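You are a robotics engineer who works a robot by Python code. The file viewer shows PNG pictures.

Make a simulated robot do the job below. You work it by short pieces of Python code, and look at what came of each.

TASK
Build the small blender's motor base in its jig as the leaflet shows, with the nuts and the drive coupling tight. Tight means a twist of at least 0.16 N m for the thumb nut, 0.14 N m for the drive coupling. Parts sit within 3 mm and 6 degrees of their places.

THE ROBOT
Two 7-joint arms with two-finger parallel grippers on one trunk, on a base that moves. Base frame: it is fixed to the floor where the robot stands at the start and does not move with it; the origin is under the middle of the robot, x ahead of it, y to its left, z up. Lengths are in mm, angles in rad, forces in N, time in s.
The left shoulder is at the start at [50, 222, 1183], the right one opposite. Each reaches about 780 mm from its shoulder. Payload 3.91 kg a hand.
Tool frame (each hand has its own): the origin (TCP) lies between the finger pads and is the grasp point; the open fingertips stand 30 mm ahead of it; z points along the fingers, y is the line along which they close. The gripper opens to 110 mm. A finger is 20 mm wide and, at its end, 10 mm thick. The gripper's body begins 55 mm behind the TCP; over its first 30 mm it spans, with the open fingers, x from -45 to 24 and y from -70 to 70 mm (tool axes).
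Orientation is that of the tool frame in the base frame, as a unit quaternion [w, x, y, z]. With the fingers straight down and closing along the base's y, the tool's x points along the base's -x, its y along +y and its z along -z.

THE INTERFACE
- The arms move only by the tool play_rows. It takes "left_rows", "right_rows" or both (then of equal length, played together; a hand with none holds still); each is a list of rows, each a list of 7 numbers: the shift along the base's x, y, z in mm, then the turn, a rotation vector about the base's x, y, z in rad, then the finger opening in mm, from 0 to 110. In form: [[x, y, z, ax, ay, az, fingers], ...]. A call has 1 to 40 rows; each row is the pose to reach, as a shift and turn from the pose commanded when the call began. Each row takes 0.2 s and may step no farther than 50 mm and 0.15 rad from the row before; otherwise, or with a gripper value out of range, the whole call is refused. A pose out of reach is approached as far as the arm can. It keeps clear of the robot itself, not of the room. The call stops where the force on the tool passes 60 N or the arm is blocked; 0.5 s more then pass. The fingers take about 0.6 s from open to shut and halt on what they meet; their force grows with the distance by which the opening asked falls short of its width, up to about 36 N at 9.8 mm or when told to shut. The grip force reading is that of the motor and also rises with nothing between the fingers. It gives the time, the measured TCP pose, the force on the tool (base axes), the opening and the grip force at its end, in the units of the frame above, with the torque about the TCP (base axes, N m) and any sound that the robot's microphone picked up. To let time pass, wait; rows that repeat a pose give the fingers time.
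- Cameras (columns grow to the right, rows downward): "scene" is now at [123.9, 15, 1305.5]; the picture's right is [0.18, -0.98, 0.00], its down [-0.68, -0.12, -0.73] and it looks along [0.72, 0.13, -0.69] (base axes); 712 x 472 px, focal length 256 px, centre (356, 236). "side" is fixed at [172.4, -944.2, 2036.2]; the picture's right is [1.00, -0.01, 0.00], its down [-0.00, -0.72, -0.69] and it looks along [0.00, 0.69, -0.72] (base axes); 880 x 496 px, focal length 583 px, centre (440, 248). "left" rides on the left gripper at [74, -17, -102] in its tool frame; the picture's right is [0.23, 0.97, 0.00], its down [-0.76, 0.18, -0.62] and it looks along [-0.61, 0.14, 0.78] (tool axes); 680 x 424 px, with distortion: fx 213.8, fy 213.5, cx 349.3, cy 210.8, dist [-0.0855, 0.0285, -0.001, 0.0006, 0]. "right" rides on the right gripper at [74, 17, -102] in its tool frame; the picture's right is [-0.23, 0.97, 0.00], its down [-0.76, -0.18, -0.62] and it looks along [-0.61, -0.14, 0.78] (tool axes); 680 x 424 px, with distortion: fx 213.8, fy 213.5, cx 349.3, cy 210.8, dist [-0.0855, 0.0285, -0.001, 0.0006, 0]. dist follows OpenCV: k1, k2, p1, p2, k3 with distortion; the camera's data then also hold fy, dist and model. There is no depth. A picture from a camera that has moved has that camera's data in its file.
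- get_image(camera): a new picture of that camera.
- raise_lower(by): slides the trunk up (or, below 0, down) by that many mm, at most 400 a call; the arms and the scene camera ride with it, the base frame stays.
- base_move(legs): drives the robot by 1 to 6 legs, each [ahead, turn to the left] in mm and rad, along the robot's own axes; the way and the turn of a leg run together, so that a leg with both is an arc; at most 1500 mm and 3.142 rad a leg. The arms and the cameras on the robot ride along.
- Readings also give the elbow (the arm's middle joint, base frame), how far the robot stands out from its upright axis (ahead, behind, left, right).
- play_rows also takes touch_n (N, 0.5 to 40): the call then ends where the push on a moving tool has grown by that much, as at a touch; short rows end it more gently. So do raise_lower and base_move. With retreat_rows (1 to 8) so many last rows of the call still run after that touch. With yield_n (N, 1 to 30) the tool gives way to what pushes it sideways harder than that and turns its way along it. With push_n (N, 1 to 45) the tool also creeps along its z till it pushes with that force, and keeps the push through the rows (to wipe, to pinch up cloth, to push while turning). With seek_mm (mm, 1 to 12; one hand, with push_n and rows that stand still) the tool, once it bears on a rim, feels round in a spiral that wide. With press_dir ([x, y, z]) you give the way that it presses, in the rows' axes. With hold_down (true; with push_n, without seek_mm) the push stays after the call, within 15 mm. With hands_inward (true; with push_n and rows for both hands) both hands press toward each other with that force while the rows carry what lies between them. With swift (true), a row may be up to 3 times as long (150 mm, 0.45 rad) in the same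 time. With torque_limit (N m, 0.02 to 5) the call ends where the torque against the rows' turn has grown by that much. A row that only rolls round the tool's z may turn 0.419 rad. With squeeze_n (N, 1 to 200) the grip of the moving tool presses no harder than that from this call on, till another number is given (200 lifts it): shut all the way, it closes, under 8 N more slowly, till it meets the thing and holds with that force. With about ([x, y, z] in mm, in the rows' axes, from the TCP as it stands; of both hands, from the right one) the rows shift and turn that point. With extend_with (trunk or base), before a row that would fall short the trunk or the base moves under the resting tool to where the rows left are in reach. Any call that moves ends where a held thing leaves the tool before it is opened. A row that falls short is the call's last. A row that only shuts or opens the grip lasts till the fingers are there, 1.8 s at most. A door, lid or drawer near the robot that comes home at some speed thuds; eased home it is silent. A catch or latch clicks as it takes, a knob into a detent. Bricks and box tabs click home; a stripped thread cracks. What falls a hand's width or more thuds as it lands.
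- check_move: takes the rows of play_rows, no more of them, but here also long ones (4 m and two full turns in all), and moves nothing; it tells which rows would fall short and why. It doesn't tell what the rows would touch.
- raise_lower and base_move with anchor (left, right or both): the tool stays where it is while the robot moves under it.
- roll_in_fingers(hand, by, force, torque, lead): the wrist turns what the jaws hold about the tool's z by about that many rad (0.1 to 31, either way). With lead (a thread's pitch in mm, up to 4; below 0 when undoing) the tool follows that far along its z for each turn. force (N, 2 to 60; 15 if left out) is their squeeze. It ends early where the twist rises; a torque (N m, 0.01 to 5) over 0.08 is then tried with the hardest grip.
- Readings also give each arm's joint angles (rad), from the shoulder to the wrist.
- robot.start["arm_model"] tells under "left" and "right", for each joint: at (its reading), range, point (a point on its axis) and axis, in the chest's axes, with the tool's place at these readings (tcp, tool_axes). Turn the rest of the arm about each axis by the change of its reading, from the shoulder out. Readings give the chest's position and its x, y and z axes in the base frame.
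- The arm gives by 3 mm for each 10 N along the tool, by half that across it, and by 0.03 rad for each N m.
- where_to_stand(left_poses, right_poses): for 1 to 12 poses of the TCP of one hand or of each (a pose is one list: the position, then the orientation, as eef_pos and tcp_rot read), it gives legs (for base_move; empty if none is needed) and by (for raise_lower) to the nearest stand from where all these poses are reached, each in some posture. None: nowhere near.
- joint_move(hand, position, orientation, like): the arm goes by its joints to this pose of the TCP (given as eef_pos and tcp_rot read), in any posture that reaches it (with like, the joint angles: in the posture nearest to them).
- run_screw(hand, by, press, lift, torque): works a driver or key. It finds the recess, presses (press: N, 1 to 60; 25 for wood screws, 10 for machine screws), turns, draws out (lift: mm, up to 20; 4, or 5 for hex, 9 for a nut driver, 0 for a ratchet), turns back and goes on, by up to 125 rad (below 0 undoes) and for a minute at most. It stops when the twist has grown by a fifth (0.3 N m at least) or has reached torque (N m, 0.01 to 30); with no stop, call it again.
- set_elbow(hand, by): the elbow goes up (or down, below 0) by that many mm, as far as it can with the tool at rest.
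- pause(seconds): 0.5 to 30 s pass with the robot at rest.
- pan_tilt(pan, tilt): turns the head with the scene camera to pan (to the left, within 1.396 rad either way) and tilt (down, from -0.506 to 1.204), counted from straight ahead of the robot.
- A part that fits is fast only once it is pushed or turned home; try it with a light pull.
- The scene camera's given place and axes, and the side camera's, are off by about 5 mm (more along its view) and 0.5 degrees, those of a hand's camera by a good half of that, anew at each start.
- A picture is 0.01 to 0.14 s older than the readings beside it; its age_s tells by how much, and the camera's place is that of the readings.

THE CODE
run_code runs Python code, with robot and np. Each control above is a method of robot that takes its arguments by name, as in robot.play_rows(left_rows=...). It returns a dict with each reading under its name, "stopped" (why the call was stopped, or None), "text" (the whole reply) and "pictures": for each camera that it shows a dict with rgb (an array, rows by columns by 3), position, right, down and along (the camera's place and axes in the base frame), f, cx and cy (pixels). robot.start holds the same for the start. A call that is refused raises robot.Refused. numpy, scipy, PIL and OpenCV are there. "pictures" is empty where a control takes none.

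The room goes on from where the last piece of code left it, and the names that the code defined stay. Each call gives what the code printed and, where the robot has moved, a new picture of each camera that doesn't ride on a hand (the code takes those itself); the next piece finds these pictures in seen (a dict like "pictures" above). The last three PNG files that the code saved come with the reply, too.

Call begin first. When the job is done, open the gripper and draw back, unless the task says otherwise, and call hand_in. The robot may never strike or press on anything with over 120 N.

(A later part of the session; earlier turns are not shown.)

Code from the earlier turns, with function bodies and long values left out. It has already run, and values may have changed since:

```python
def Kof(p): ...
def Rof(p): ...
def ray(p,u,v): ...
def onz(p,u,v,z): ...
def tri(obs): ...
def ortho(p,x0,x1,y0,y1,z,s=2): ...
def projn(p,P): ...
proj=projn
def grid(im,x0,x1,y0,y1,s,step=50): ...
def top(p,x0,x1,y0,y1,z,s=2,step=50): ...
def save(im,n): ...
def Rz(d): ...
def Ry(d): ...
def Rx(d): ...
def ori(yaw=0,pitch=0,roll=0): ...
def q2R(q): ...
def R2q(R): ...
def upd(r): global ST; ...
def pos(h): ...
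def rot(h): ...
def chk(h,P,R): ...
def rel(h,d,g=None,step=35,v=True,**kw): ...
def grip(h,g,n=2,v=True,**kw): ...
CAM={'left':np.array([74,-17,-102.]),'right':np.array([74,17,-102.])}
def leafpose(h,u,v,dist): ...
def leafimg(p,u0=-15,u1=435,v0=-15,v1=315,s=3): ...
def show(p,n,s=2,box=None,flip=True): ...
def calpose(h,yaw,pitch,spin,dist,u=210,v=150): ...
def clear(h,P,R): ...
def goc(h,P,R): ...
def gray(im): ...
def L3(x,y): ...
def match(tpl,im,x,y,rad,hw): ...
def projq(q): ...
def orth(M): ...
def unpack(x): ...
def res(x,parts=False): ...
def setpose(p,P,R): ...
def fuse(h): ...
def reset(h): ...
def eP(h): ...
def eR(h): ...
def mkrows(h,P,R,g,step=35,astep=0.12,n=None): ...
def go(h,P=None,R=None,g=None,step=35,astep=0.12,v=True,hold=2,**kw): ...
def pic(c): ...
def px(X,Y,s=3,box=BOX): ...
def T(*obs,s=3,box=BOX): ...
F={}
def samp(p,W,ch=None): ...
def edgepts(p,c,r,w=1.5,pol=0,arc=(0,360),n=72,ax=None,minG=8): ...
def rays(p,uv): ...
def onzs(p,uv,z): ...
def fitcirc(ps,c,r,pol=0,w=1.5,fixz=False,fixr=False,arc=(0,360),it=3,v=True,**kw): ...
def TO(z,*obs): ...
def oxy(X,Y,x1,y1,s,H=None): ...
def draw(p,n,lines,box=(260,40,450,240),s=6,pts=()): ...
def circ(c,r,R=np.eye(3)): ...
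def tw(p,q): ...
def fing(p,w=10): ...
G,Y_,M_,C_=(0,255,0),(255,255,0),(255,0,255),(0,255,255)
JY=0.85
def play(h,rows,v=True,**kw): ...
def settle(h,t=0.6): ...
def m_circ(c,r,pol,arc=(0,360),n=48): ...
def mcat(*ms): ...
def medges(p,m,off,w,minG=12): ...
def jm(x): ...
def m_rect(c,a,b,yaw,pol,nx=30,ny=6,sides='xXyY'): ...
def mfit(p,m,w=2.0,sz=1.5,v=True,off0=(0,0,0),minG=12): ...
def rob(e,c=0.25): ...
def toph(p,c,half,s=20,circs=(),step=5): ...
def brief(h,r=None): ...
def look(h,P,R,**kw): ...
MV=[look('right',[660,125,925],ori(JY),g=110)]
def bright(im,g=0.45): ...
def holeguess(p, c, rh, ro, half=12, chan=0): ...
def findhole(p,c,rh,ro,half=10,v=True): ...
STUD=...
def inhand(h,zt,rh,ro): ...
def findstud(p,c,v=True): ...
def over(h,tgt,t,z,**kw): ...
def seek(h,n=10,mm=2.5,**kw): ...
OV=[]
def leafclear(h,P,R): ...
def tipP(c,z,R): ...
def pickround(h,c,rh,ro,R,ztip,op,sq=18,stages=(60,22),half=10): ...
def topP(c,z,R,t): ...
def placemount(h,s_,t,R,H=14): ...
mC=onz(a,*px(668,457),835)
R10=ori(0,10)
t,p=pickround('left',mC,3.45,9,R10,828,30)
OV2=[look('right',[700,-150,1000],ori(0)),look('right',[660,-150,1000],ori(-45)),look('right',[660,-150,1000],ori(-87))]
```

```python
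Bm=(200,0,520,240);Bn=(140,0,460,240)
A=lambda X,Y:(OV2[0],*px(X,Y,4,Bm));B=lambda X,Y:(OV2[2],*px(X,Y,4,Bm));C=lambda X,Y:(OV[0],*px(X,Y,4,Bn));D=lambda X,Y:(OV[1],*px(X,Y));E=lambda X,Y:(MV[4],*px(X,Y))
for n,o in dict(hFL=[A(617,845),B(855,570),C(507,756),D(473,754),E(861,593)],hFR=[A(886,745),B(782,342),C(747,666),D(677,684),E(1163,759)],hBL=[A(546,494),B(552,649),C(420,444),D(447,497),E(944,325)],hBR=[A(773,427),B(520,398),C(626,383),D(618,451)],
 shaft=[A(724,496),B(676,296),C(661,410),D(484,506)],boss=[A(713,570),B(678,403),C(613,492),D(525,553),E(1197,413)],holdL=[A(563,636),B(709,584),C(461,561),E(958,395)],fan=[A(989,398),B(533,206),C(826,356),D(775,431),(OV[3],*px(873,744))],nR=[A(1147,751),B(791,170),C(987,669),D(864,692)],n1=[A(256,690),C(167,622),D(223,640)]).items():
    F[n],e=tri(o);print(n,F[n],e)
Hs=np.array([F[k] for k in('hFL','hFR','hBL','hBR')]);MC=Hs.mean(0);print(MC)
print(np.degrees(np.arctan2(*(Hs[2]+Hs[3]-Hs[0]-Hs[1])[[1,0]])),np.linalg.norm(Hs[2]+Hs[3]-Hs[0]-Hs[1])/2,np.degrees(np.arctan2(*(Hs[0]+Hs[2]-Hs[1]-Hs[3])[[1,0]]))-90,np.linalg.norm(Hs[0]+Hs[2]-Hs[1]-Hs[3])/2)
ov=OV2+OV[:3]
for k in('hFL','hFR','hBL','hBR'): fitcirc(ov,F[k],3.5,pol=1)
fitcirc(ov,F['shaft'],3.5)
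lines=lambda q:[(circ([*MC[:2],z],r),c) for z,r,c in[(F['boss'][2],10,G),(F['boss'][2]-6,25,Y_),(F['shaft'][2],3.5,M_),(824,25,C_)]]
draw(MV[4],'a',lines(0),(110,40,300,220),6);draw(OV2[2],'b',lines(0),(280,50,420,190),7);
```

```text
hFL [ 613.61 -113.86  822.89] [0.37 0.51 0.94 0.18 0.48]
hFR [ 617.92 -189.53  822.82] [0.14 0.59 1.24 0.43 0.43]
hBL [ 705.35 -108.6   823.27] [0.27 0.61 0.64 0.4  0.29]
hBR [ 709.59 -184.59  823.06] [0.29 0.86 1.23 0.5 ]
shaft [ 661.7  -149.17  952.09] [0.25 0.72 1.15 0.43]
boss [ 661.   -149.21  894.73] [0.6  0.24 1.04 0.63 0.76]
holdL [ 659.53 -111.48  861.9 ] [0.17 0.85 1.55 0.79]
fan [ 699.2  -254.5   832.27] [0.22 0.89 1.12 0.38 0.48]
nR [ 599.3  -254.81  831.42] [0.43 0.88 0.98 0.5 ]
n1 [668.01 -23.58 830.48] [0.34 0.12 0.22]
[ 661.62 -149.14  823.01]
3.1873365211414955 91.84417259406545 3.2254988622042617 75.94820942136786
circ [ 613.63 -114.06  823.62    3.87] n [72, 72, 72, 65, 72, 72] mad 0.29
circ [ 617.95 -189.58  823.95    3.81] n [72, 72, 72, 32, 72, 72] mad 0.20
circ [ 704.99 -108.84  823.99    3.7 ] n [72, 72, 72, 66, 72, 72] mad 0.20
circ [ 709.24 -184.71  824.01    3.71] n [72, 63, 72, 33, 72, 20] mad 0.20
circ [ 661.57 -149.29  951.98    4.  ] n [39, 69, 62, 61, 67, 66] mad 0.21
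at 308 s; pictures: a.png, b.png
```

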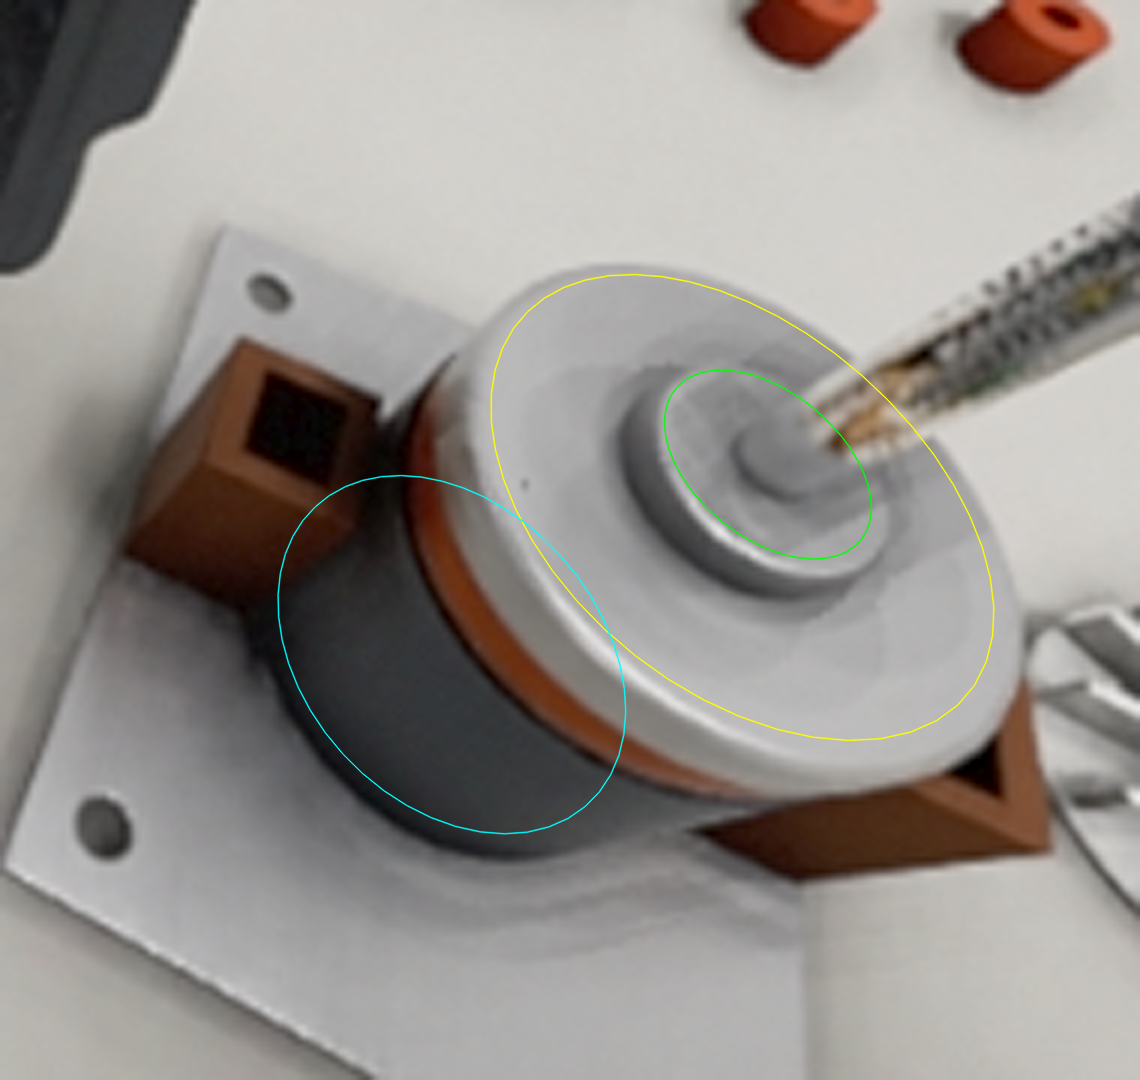

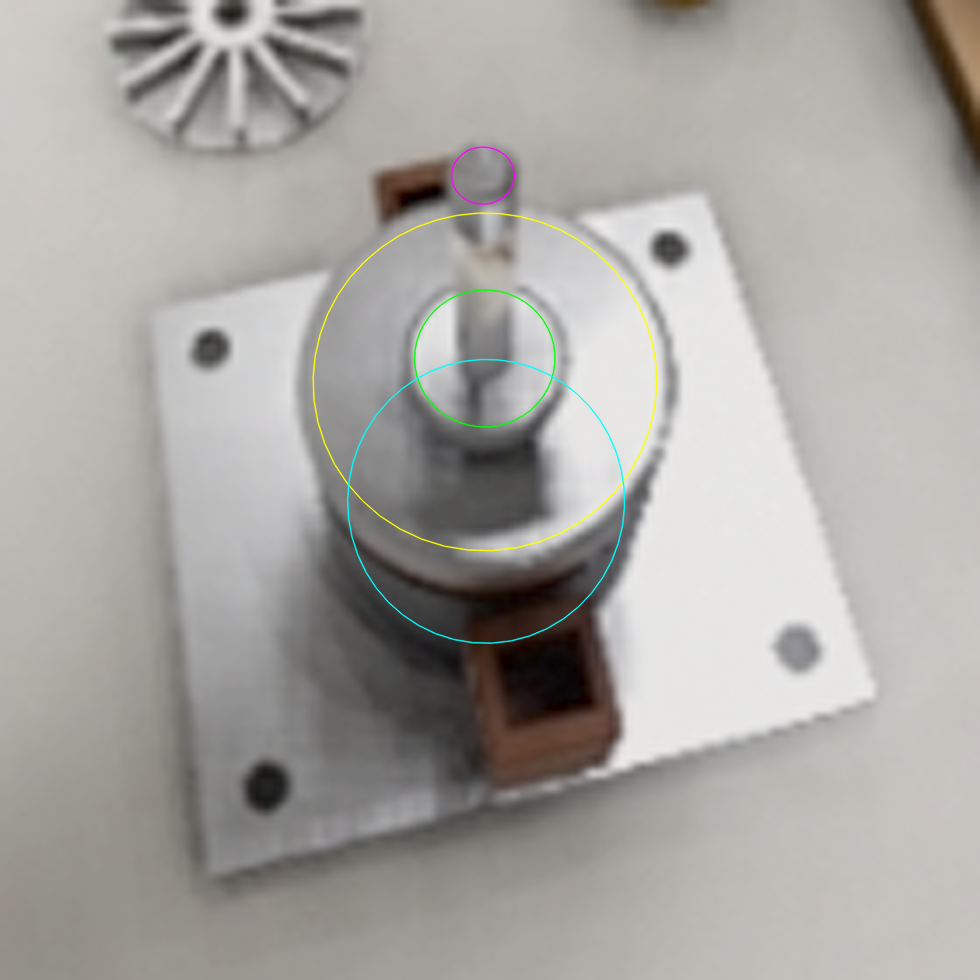

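```python
MC=np.array([661.5,-149.25,824.]);MY=3.2
def motholes(c,yaw): return np.array(c)+np.array([[a*45.9,b*38,0] for a in(-1,1) for b in(-1,1)])@Rz(yaw).T
def fitholes(p,Hs,v=True):
    out=[]
    for c in Hs:
        uv=proj(p,c)[0]
        x=fitcirc([p],c,3.8,pol=0,fixz=True,w=2,v=False);out.append(x)
        if v: print('  hole',x,x[:2]-c[:2])
    return np.array(out)
Rm=ori(MY-90)
q=look('right',MC*[1,1,0]+[0,0,950]-Rm@[0,0.4,0],Rm,g=80)
Hm=motholes(MC,MY);x=fitholes(q,Hm)
go('right',MC*[1,1,0]+[0,0,902]-Rm@[0,0.4,0],Rm,step=6,touch_n=5);settle('right');q=pic('right');x=fitholes(q,Hm);print(eP('right'))
draw(q,'a',fing(q)+[(circ(c,3.8),Y_) for c in Hm],(230,40,500,260),5);
```

```text
hole [ 619.3  -188.59  824.      3.62] [1.5  1.16]
  hole [ 615.24 -113.14  824.      3.91] [1.69 0.74]
  hole [ 710.51 -183.64  824.      3.77] [1.06 0.99]
  hole [ 706.46 -108.06  824.      3.78] [1.25 0.69]
right t=312 p [ 662.2 -149.9  901.9] ypr [-86.92   0.07  -0.25] F [ 0.9  0.1 -0.1] M [ 0.04 -0.02 -0.02] op 79.6 gf 0.1 
  hole [ 618.04 -190.74  824.      5.92] [ 0.25 -0.99]
  hole [ 614.94 -114.3   824.      4.04] [ 1.39 -0.43]
  hole [ 710.46 -185.13  824.      3.73] [ 1.01 -0.5 ]
  hole [ 706.53 -109.29  824.      3.81] [ 1.32 -0.55]
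[ 661.62 -149.55  901.97]
at 313 s; pictures: scene, side, a.png
```

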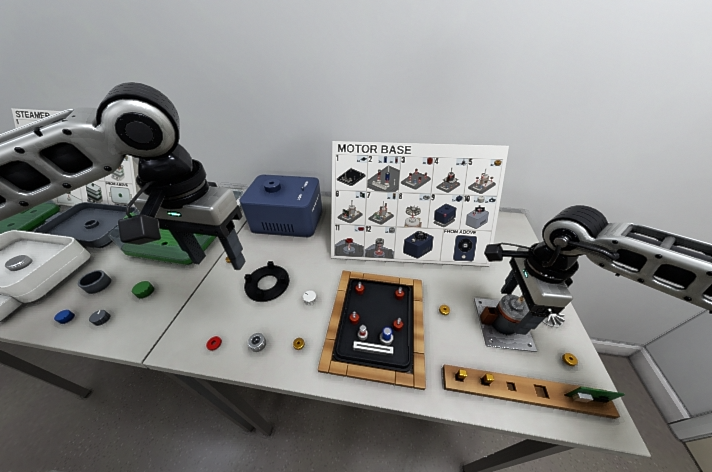

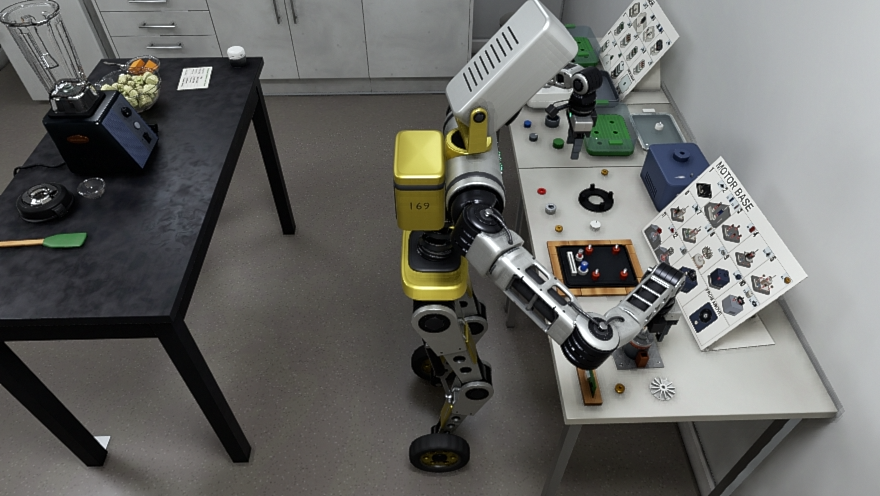

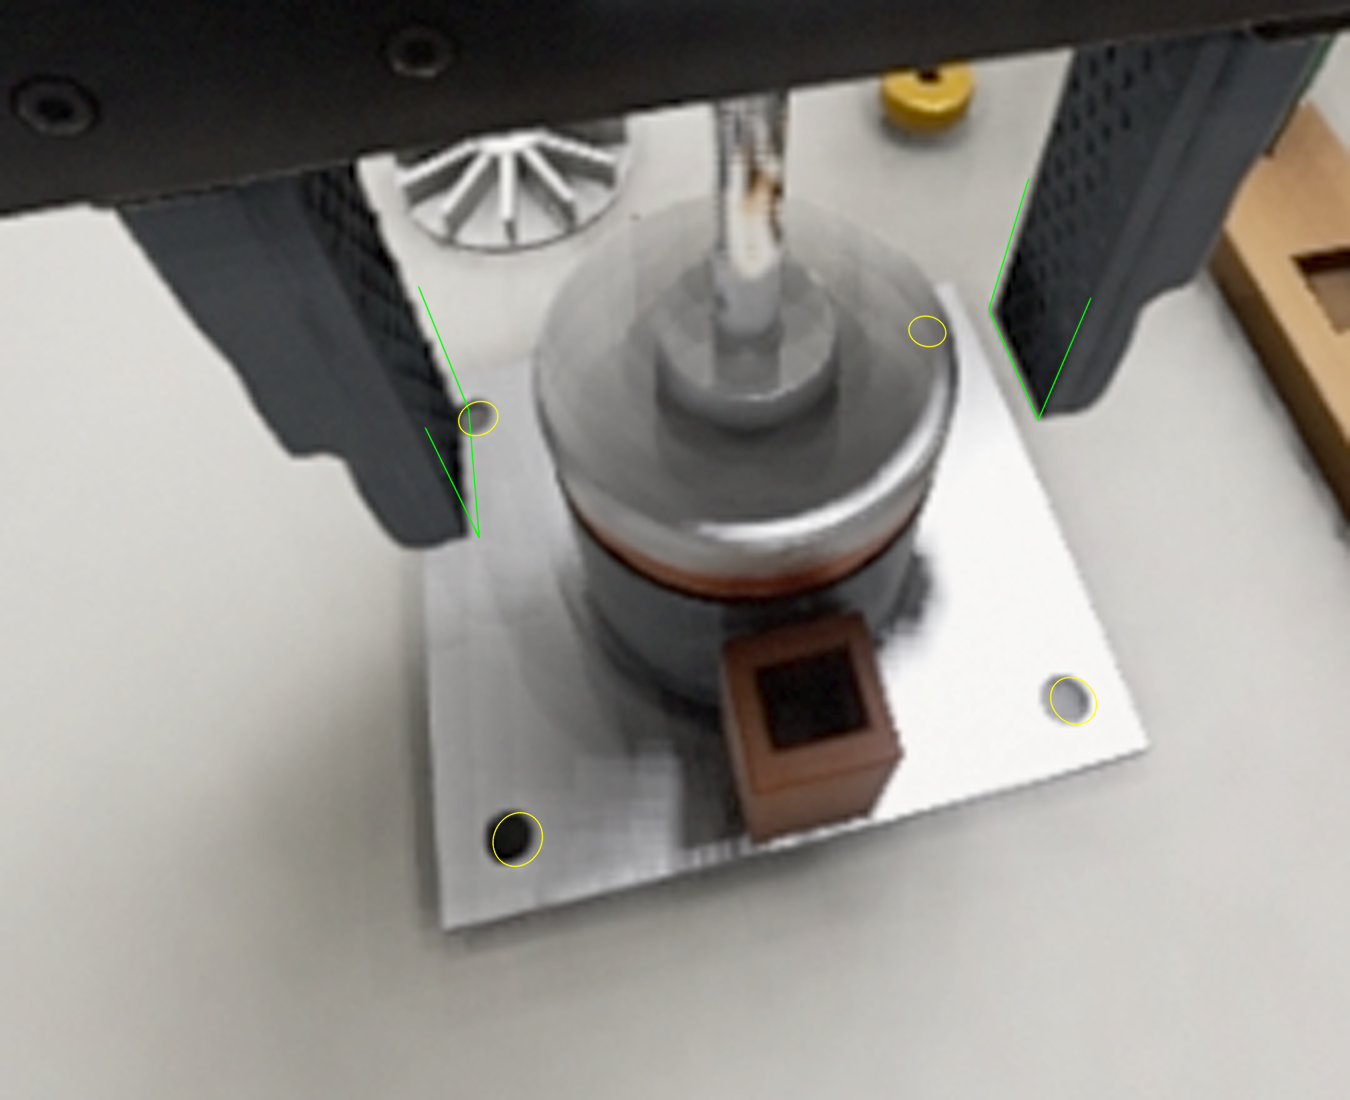

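```python
rel('right',[0.7,0,0],v=False)
grip('right',0,3,squeeze_n=200);settle('right')
q=pic('right');x0=fitholes(q,(Hm+[1.3,-0.5,0])[[1,3]]);Ht0=(x0[:,:3]-q['tcp'])@q['R'];print(Ht0)
rel('right',[0,0,20],step=4);settle('right');brief('right')
rel('right',[0,0,70],step=12);settle('right');brief('right')
q=pic('right');x1=fitholes(q,tw(q,Ht0));Ht=(x1[:,:3]-q['tcp'])@q['R'];print(Ht)
draw(q,'a',[(circ(c,3.8),Y_) for c in tw(q,Ht0)],(230,40,500,260),4);
```

```text
right t=314 p [ 662.4 -149.6  902.1] ypr [-86.92  -0.07   0.25] F [ 0.7 -1.4  0.6] M [0.04 0.44 0.04] op 55.4 gf 35.5 
  hole [ 614.56 -114.53  824.      4.  ] [-0.29 -0.16]
  hole [ 706.3  -109.42  824.      3.8 ] [-0.21 -0.17]
[[ 37.68 -45.61  78.04]
 [ 37.71  46.27  77.93]]
right t=316 p [ 662.5 -150.5  922.1] ypr [-86.76  -0.     0.  ] F [ 0.1 -0.2 -6.3] M [-0.01  0.02  0.02] op 55.4 gf 35.9 
right t=317 p [ 662.4 -150.6  921.9] ypr [-86.76  -0.     0.  ] F [-0.7  0.7 -7.1] M [0.02 0.   0.  ] op 55.4 gf 36.1 
right t=318 p [ 658.9 -151.1  990.6] ypr [-86.76  -0.     0.  ] F [ 0.4  0.5 -8.6] M [-0.01  0.02 -0.03] op 55.4 gf 36.0 
right t=319 p [ 658.9 -151.2  990.4] ypr [-86.76  -0.     0.  ] F [-0.4  0.5 -8.3] M [-0.02  0.02 -0.04] op 55.4 gf 35.9 
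  hole [ 612.74 -115.52  913.13    4.13] [0.05 0.07]
  hole [ 704.3  -110.36  913.18    4.1 ] [-0.12  0.06]
[[ 37.74 -45.56  78.04]
 [ 37.78  46.15  77.93]]
at 319 s; pictures: scene, side, a.png
```

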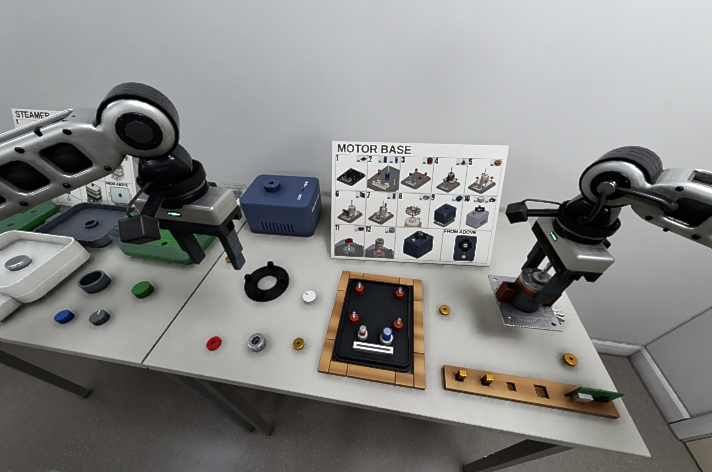

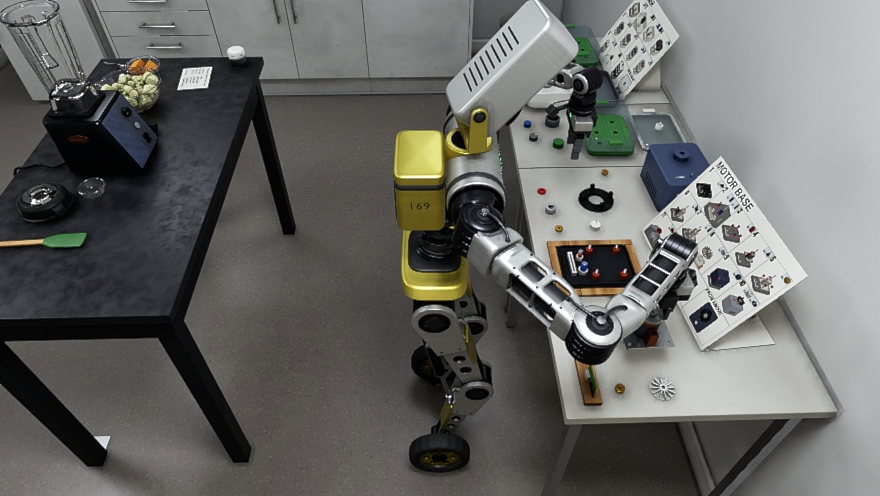

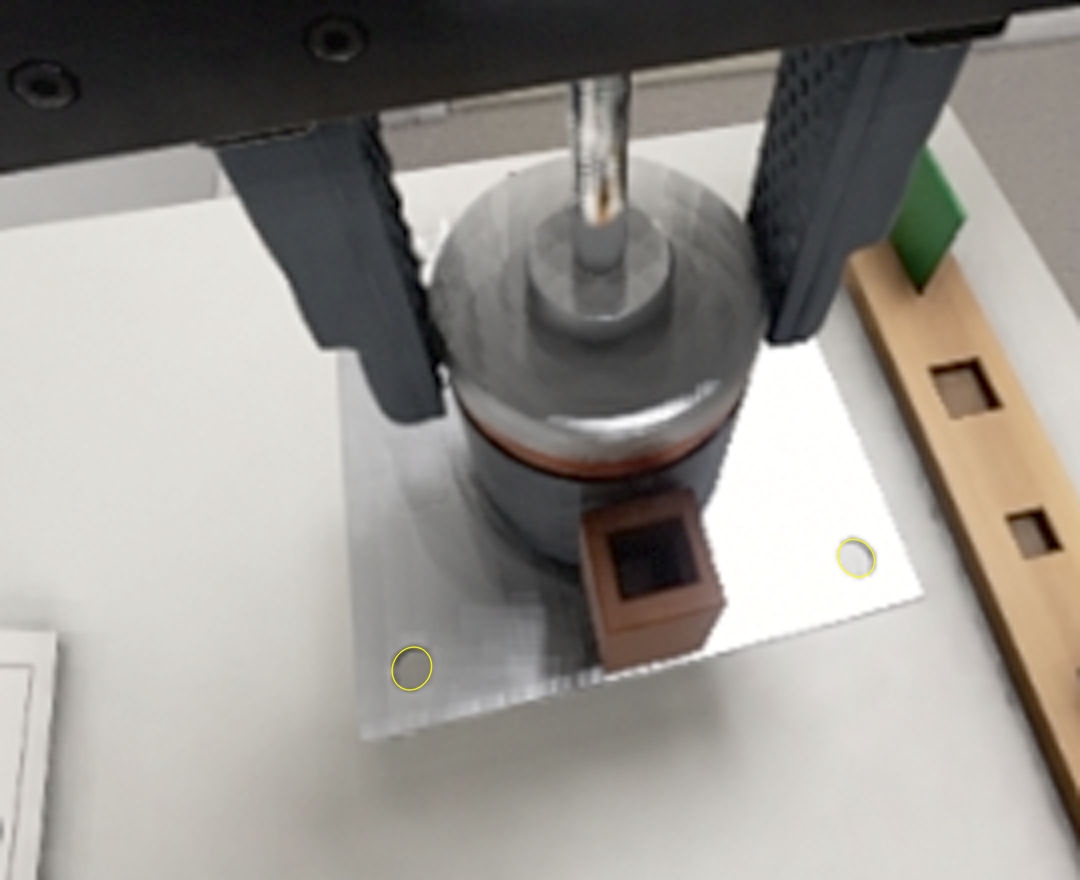

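```python
SC=np.array([641.8,123.0,867.]);tm=np.array([-0.3,0.3,78])
R0=ori(JY)
go('right',[650,-20,995],ori(-45),step=20,astep=0.07,v=False)
go('right',topP(SC,915,R0,tm),R0,step=20,astep=0.07);settle('right');q0=pic('right')
go('right',topP(SC,876,R0,tm),R0,step=6,touch_n=5);settle('right');q=pic('right');print(eP('right'))
x1=fitholes(q,tw(q,Ht))
draw(q,'a',[(circ(c,3.8),Y_) for c in tw(q,Ht)],(230,10,480,200),5)
def studs(c,yaw): return np.array(c)+np.array([[a*38,b*46,0] for a in(-1,1) for b in(-1,1)])@Rz(yaw).T
Ss=studs(SC,JY);hw_=tw(q,Ht)
save(np.hstack([toph(q,s,9,30,[(s[0],s[1],2.3,G)]) for s in Ss[[1,0]]]),'b');print(hw_,Ss[:2])
```

```text
right t=324 p [643.2 122.8 995. ] ypr [ 0.8  -0.11  0.  ] F [ 0.1  0.  -7.4] M [ 0.01 -0.01  0.  ] op 55.4 gf 35.8 
right t=327 p [641.6 123.6 953.2] ypr [ 1.15 -0.23  0.  ] F [ 0.2  0.7 -7.6] M [ 0.02  0.   -0.03] op 55.4 gf 35.8 
[641.61 123.16 953.62]
  hole [604.43  77.11 875.63   4.  ] [-0.12  0.15]
  hole [602.74 168.71 875.74   3.79] [-0.22  0.04]
[[604.55  76.97 875.63]
 [602.96 168.66 875.74]] [[604.49  76.44 867.  ]
 [603.12 168.43 867.  ]]
at 328 s; pictures: scene, side, a.png, b.png
```

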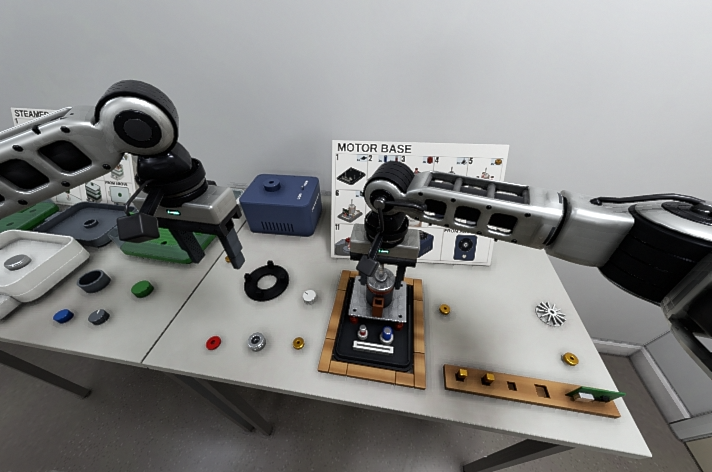

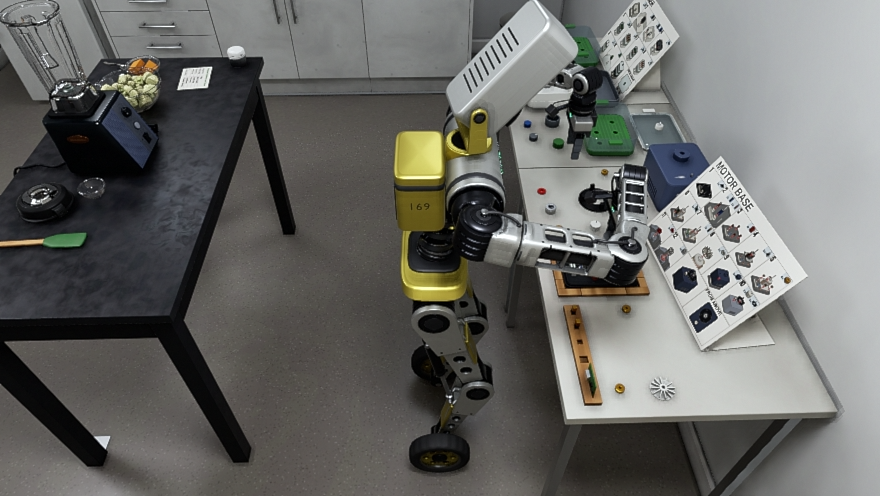

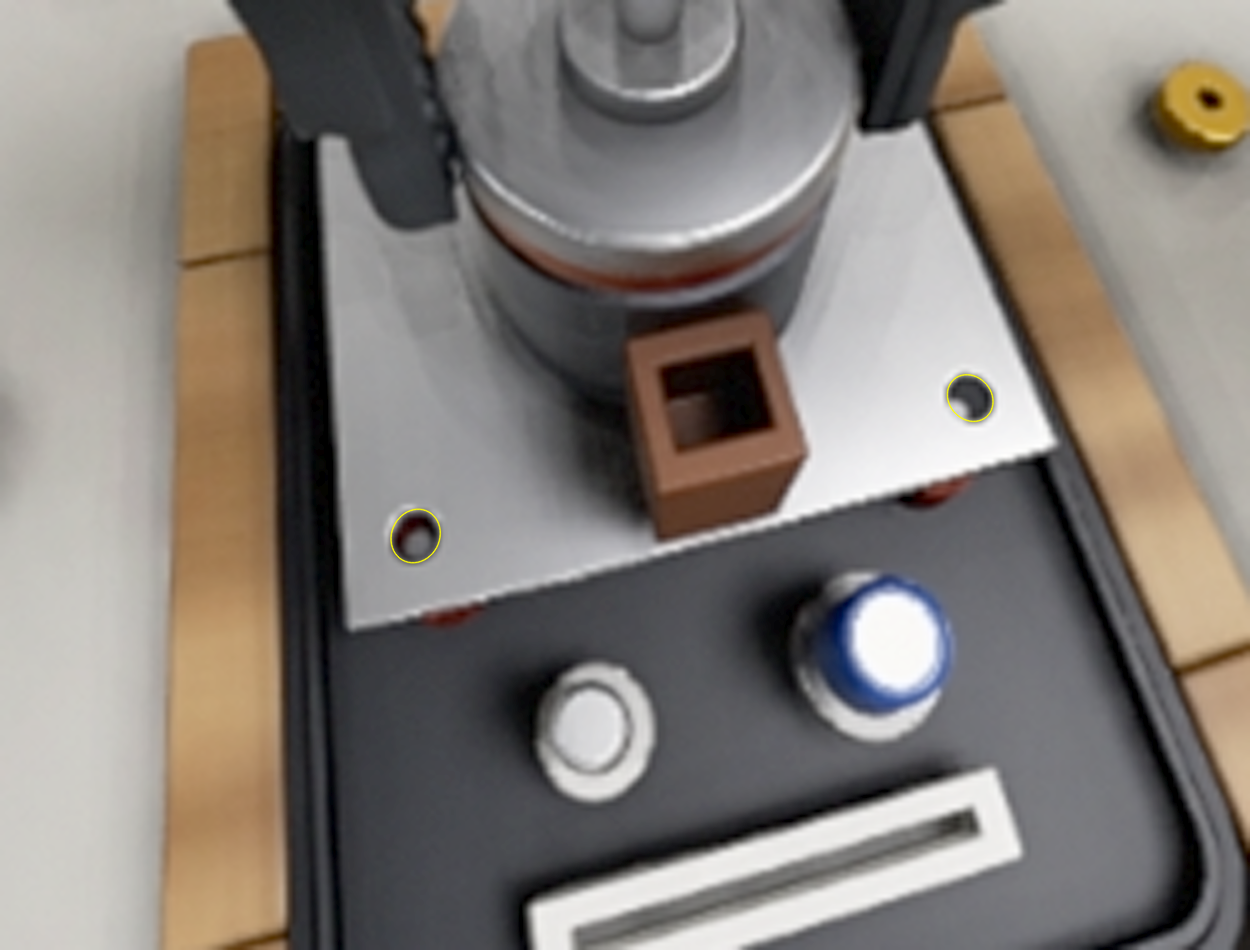

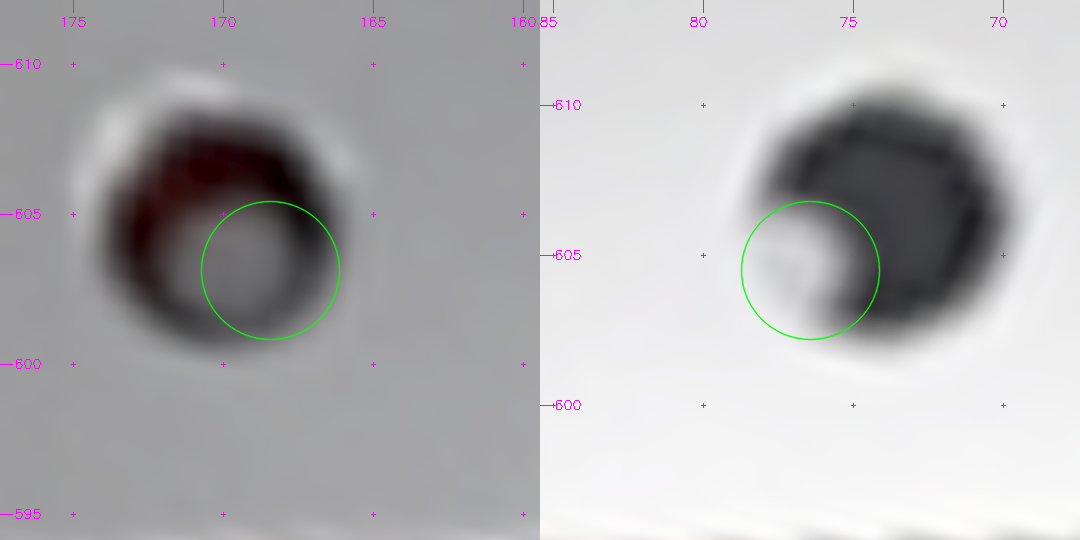

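```python
rel('right',[0.4,0.6,0],v=False)
r=rel('right',[0,0,-30],step=1.5,touch_n=9);settle('right');brief('right')
q=pic('right');draw(q,'a',[],(230,10,480,200),5);
```

```text
right t=332 p [641.9 123.8 930.9] ypr [1.15 0.   0.11] F [ 0.  -1.6 -4.9] M [ 0.12 -0.08 -0.01] op 55.4 gf 36.7 STOP stopped in row 18 (right hand): the force on the tool changed by as much as was asked; the commanded pose now lies on the row's line, as far
right t=333 p [641.9 123.9 931. ] ypr [ 1.15 -0.11  0.12] F [-0.7  0.  -4.7] M [ 0.07 -0.07  0.03] op 55.4 gf 36.1
at 333 s; pictures: scene, side, a.png
```

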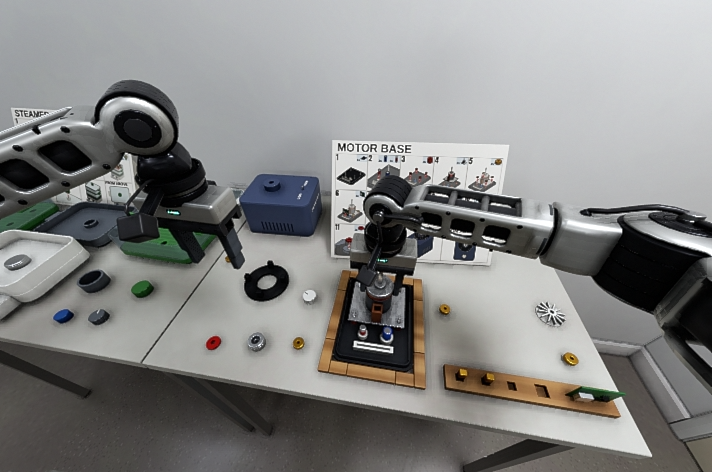

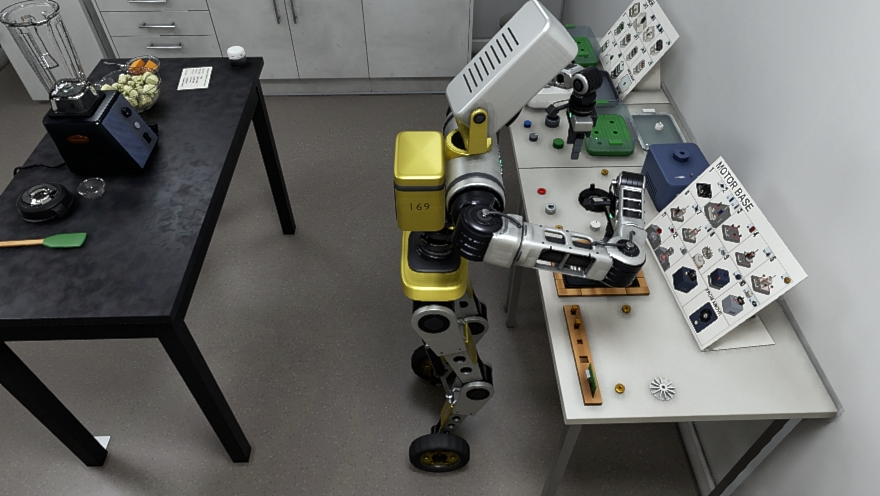

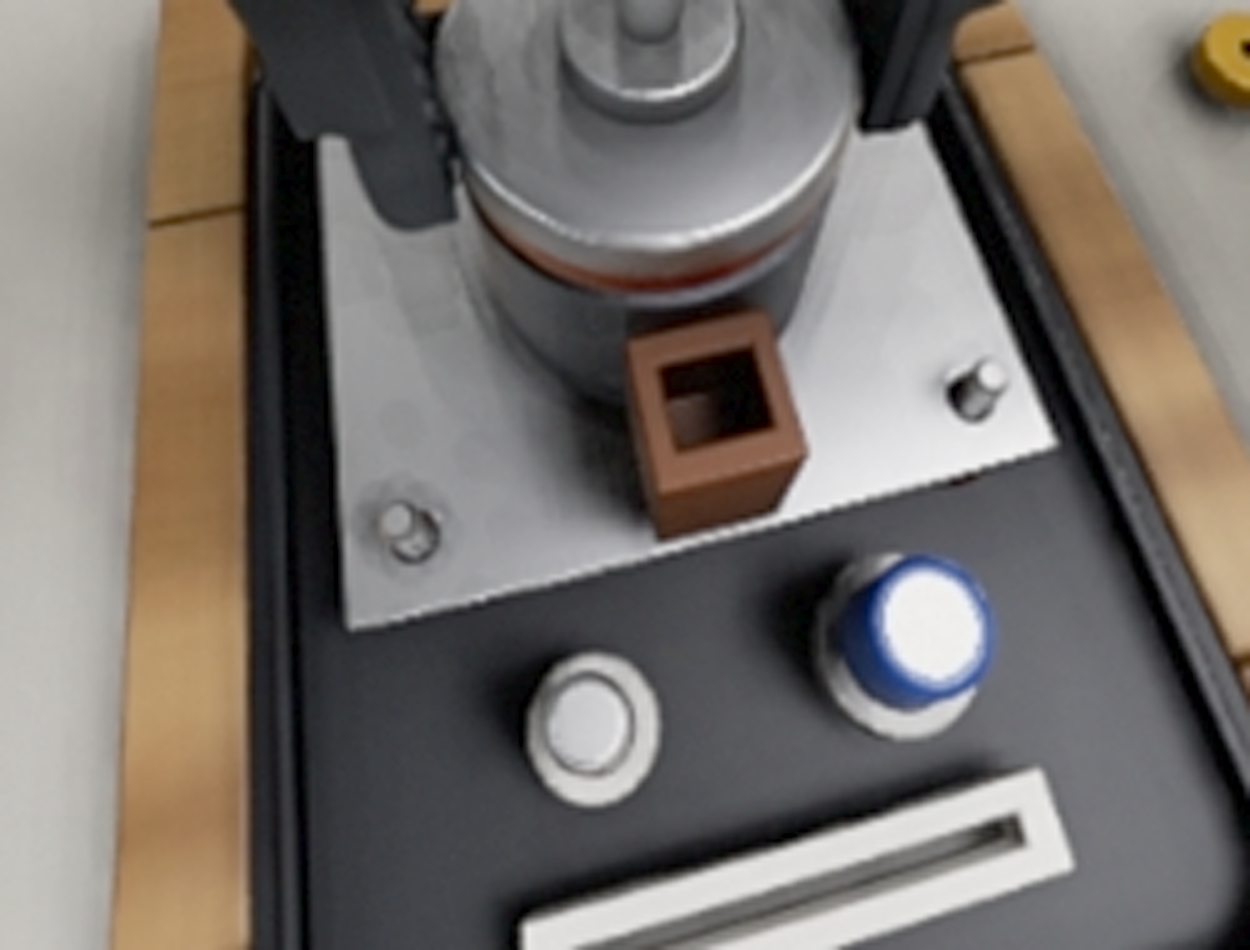

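```python
rel('right',[0,0,-2],step=0.5);settle('right');brief('right')
grip('right',80,3)
rel('right',[0,0,95],step=12)
AV=[look('right',[675,123,1025],R0,g=110),look('right',[660,60,1025],ori(30)),look('right',[650,160,1025],ori(-60))]
show(AV[0],'a',4,Bm);show(AV[1],'b',4,Bm);show(AV[2],'c',4,Bm)
```

```text
right t=334 p [641.7 124.2 931. ] ypr [ 0.92  0.11 -0.  ] F [-0.7 -1.1 -3.9] M [0.13 0.04 0.01] op 55.4 gf 36.0 
right t=334 p [641.8 124.1 930.9] ypr [ 0.92 -0.    0.  ] F [-1.2 -0.8 -3.5] M [ 0.09 -0.01 -0.01] op 55.4 gf 36.1 
right t=336 p [642.  124.1 930.9] ypr [1.03 0.   0.11] F [ 0.3 -0.1  0. ] M [-0.06 -0.01  0.04] op 79.8 gf 0.1 
right t=338 p [ 640.5  123.9 1026.5] ypr [1.03 0.12 0.11] F [ 0.   0.2 -0.6] M [-0.01  0.   -0.01] op 79.8 gf 0.0
at 345 s; pictures: scene, side, a.png, b.png, c.png
```

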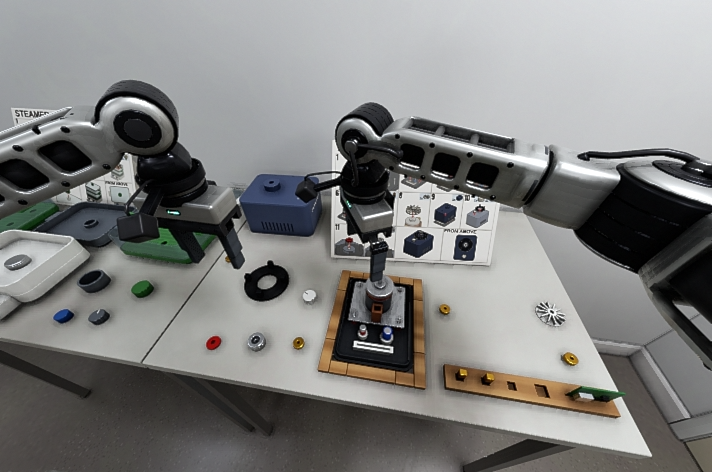

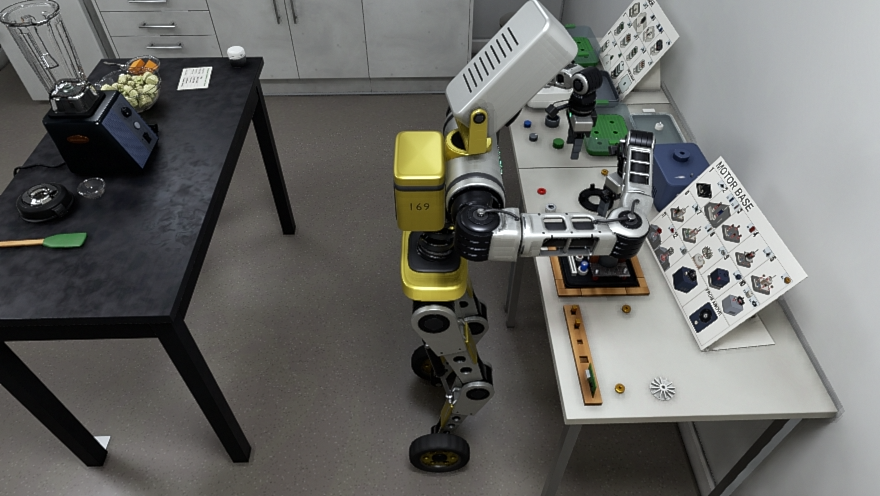

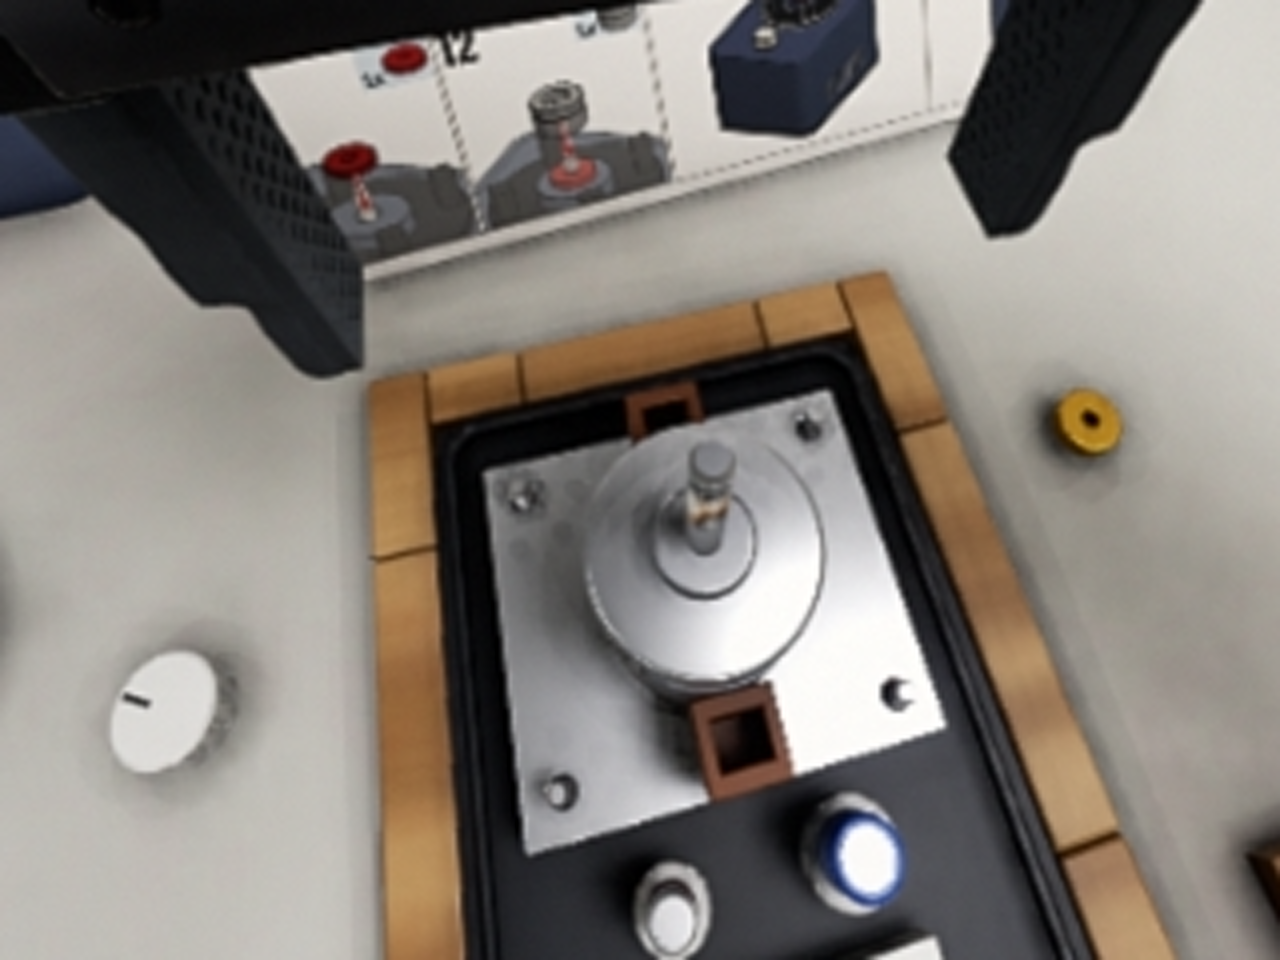

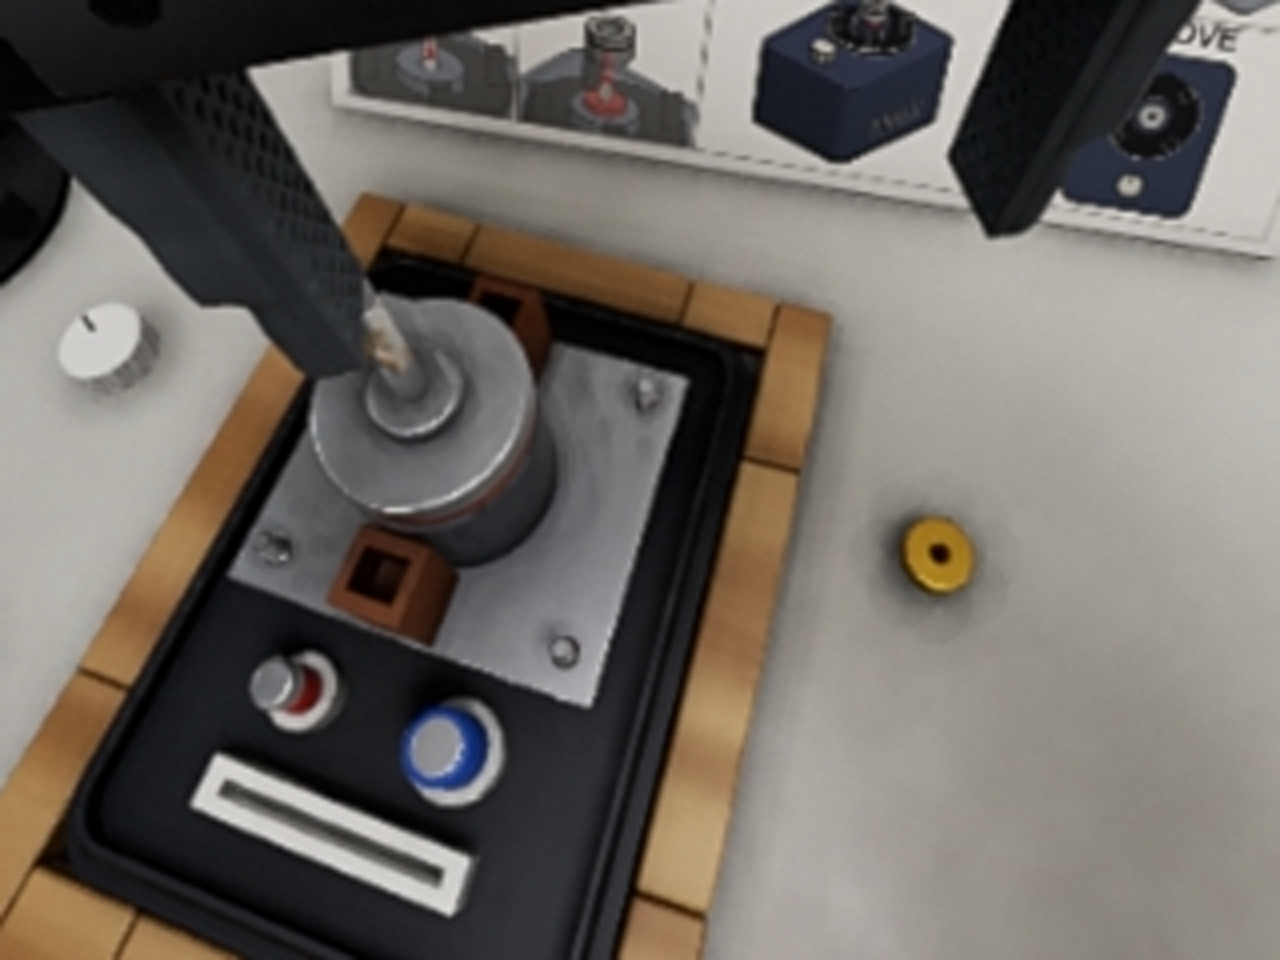

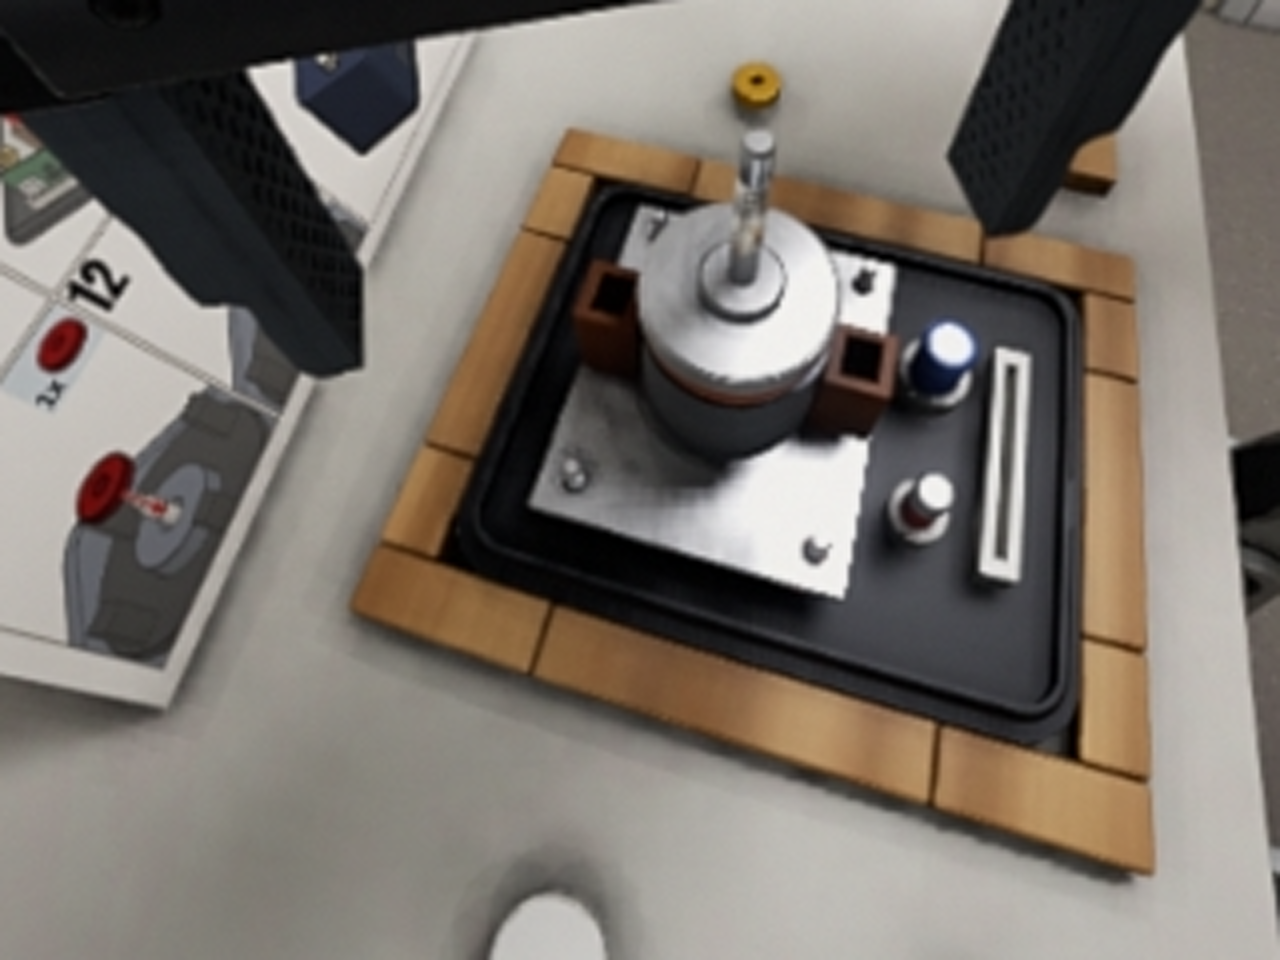

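```python
A=lambda X,Y:(AV[0],*px(X,Y,4,Bm));B=lambda X,Y:(AV[1],*px(X,Y,4,Bm));C=lambda X,Y:(AV[2],*px(X,Y,4,Bm))
for n,o in dict(pFL=[A(527,853),B(229,574),C(846,596)],pFR=[A(944,725),B(592,704),C(893,267)],pBL=[A(484,470),C(529,503)],pBR=[A(831,391),B(689,378),C(641,208)],shaft=[A(711,461),C(758,143)],boss=[A(704,546),B(412,392),C(742,282)],holdF=[A(741,741),B(378,575),C(862,358)],tFR=[A(906,691),B(564,648)],tFL=[A(551,793),B(262,542),C(821,543)],tBL=[A(516,486),C(571,466)]).items():
    F[n],e=tri(o);print(n,F[n],e)
# right hand sideways in front of the left camera
go('right',[620,-10,1100],ori(0),g=28)
Rl=ori(-90,55)
Cl=np.array([610,230,1150.]);Pl=Cl-Rl@CAM['left'];print(Pl,chk('left',Pl,Rl))
```

```text
pFL [592.44 178.74 855.92] [0.59 0.22 0.37]
pFR [595.25  65.98 852.75] [0.65 0.24 0.41]
pBL [689.35 181.17 855.81] [0.55 0.55]
pBR [692.12  67.44 852.07] [0.75 0.85 0.48]
shaft [641.86 124.08 984.07] [0.65 0.65]
boss [641.32 124.45 923.21] [1.13 0.49 0.68]
holdF [603.87 123.09 893.57] [0.78 0.03 0.77]
tFR [604.72  76.42 865.67] [0.32 0.32]
tFL [603.07 169.48 866.31] [0.82 0.38 0.69]
tBL [678.46 170.23 869.39] [0.53 0.53]
right t=348 p [ 618.7   -8.5 1101.5] ypr [-0.   -0.11 -0.23] F [ 0.2  0.2 -0.3] M [ 0.02  0.02 -0.01] op 28.0 gf 0.0 
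[ 627.    104.   1152.11] every row is in reach
at 348 s; pictures: scene, side
```

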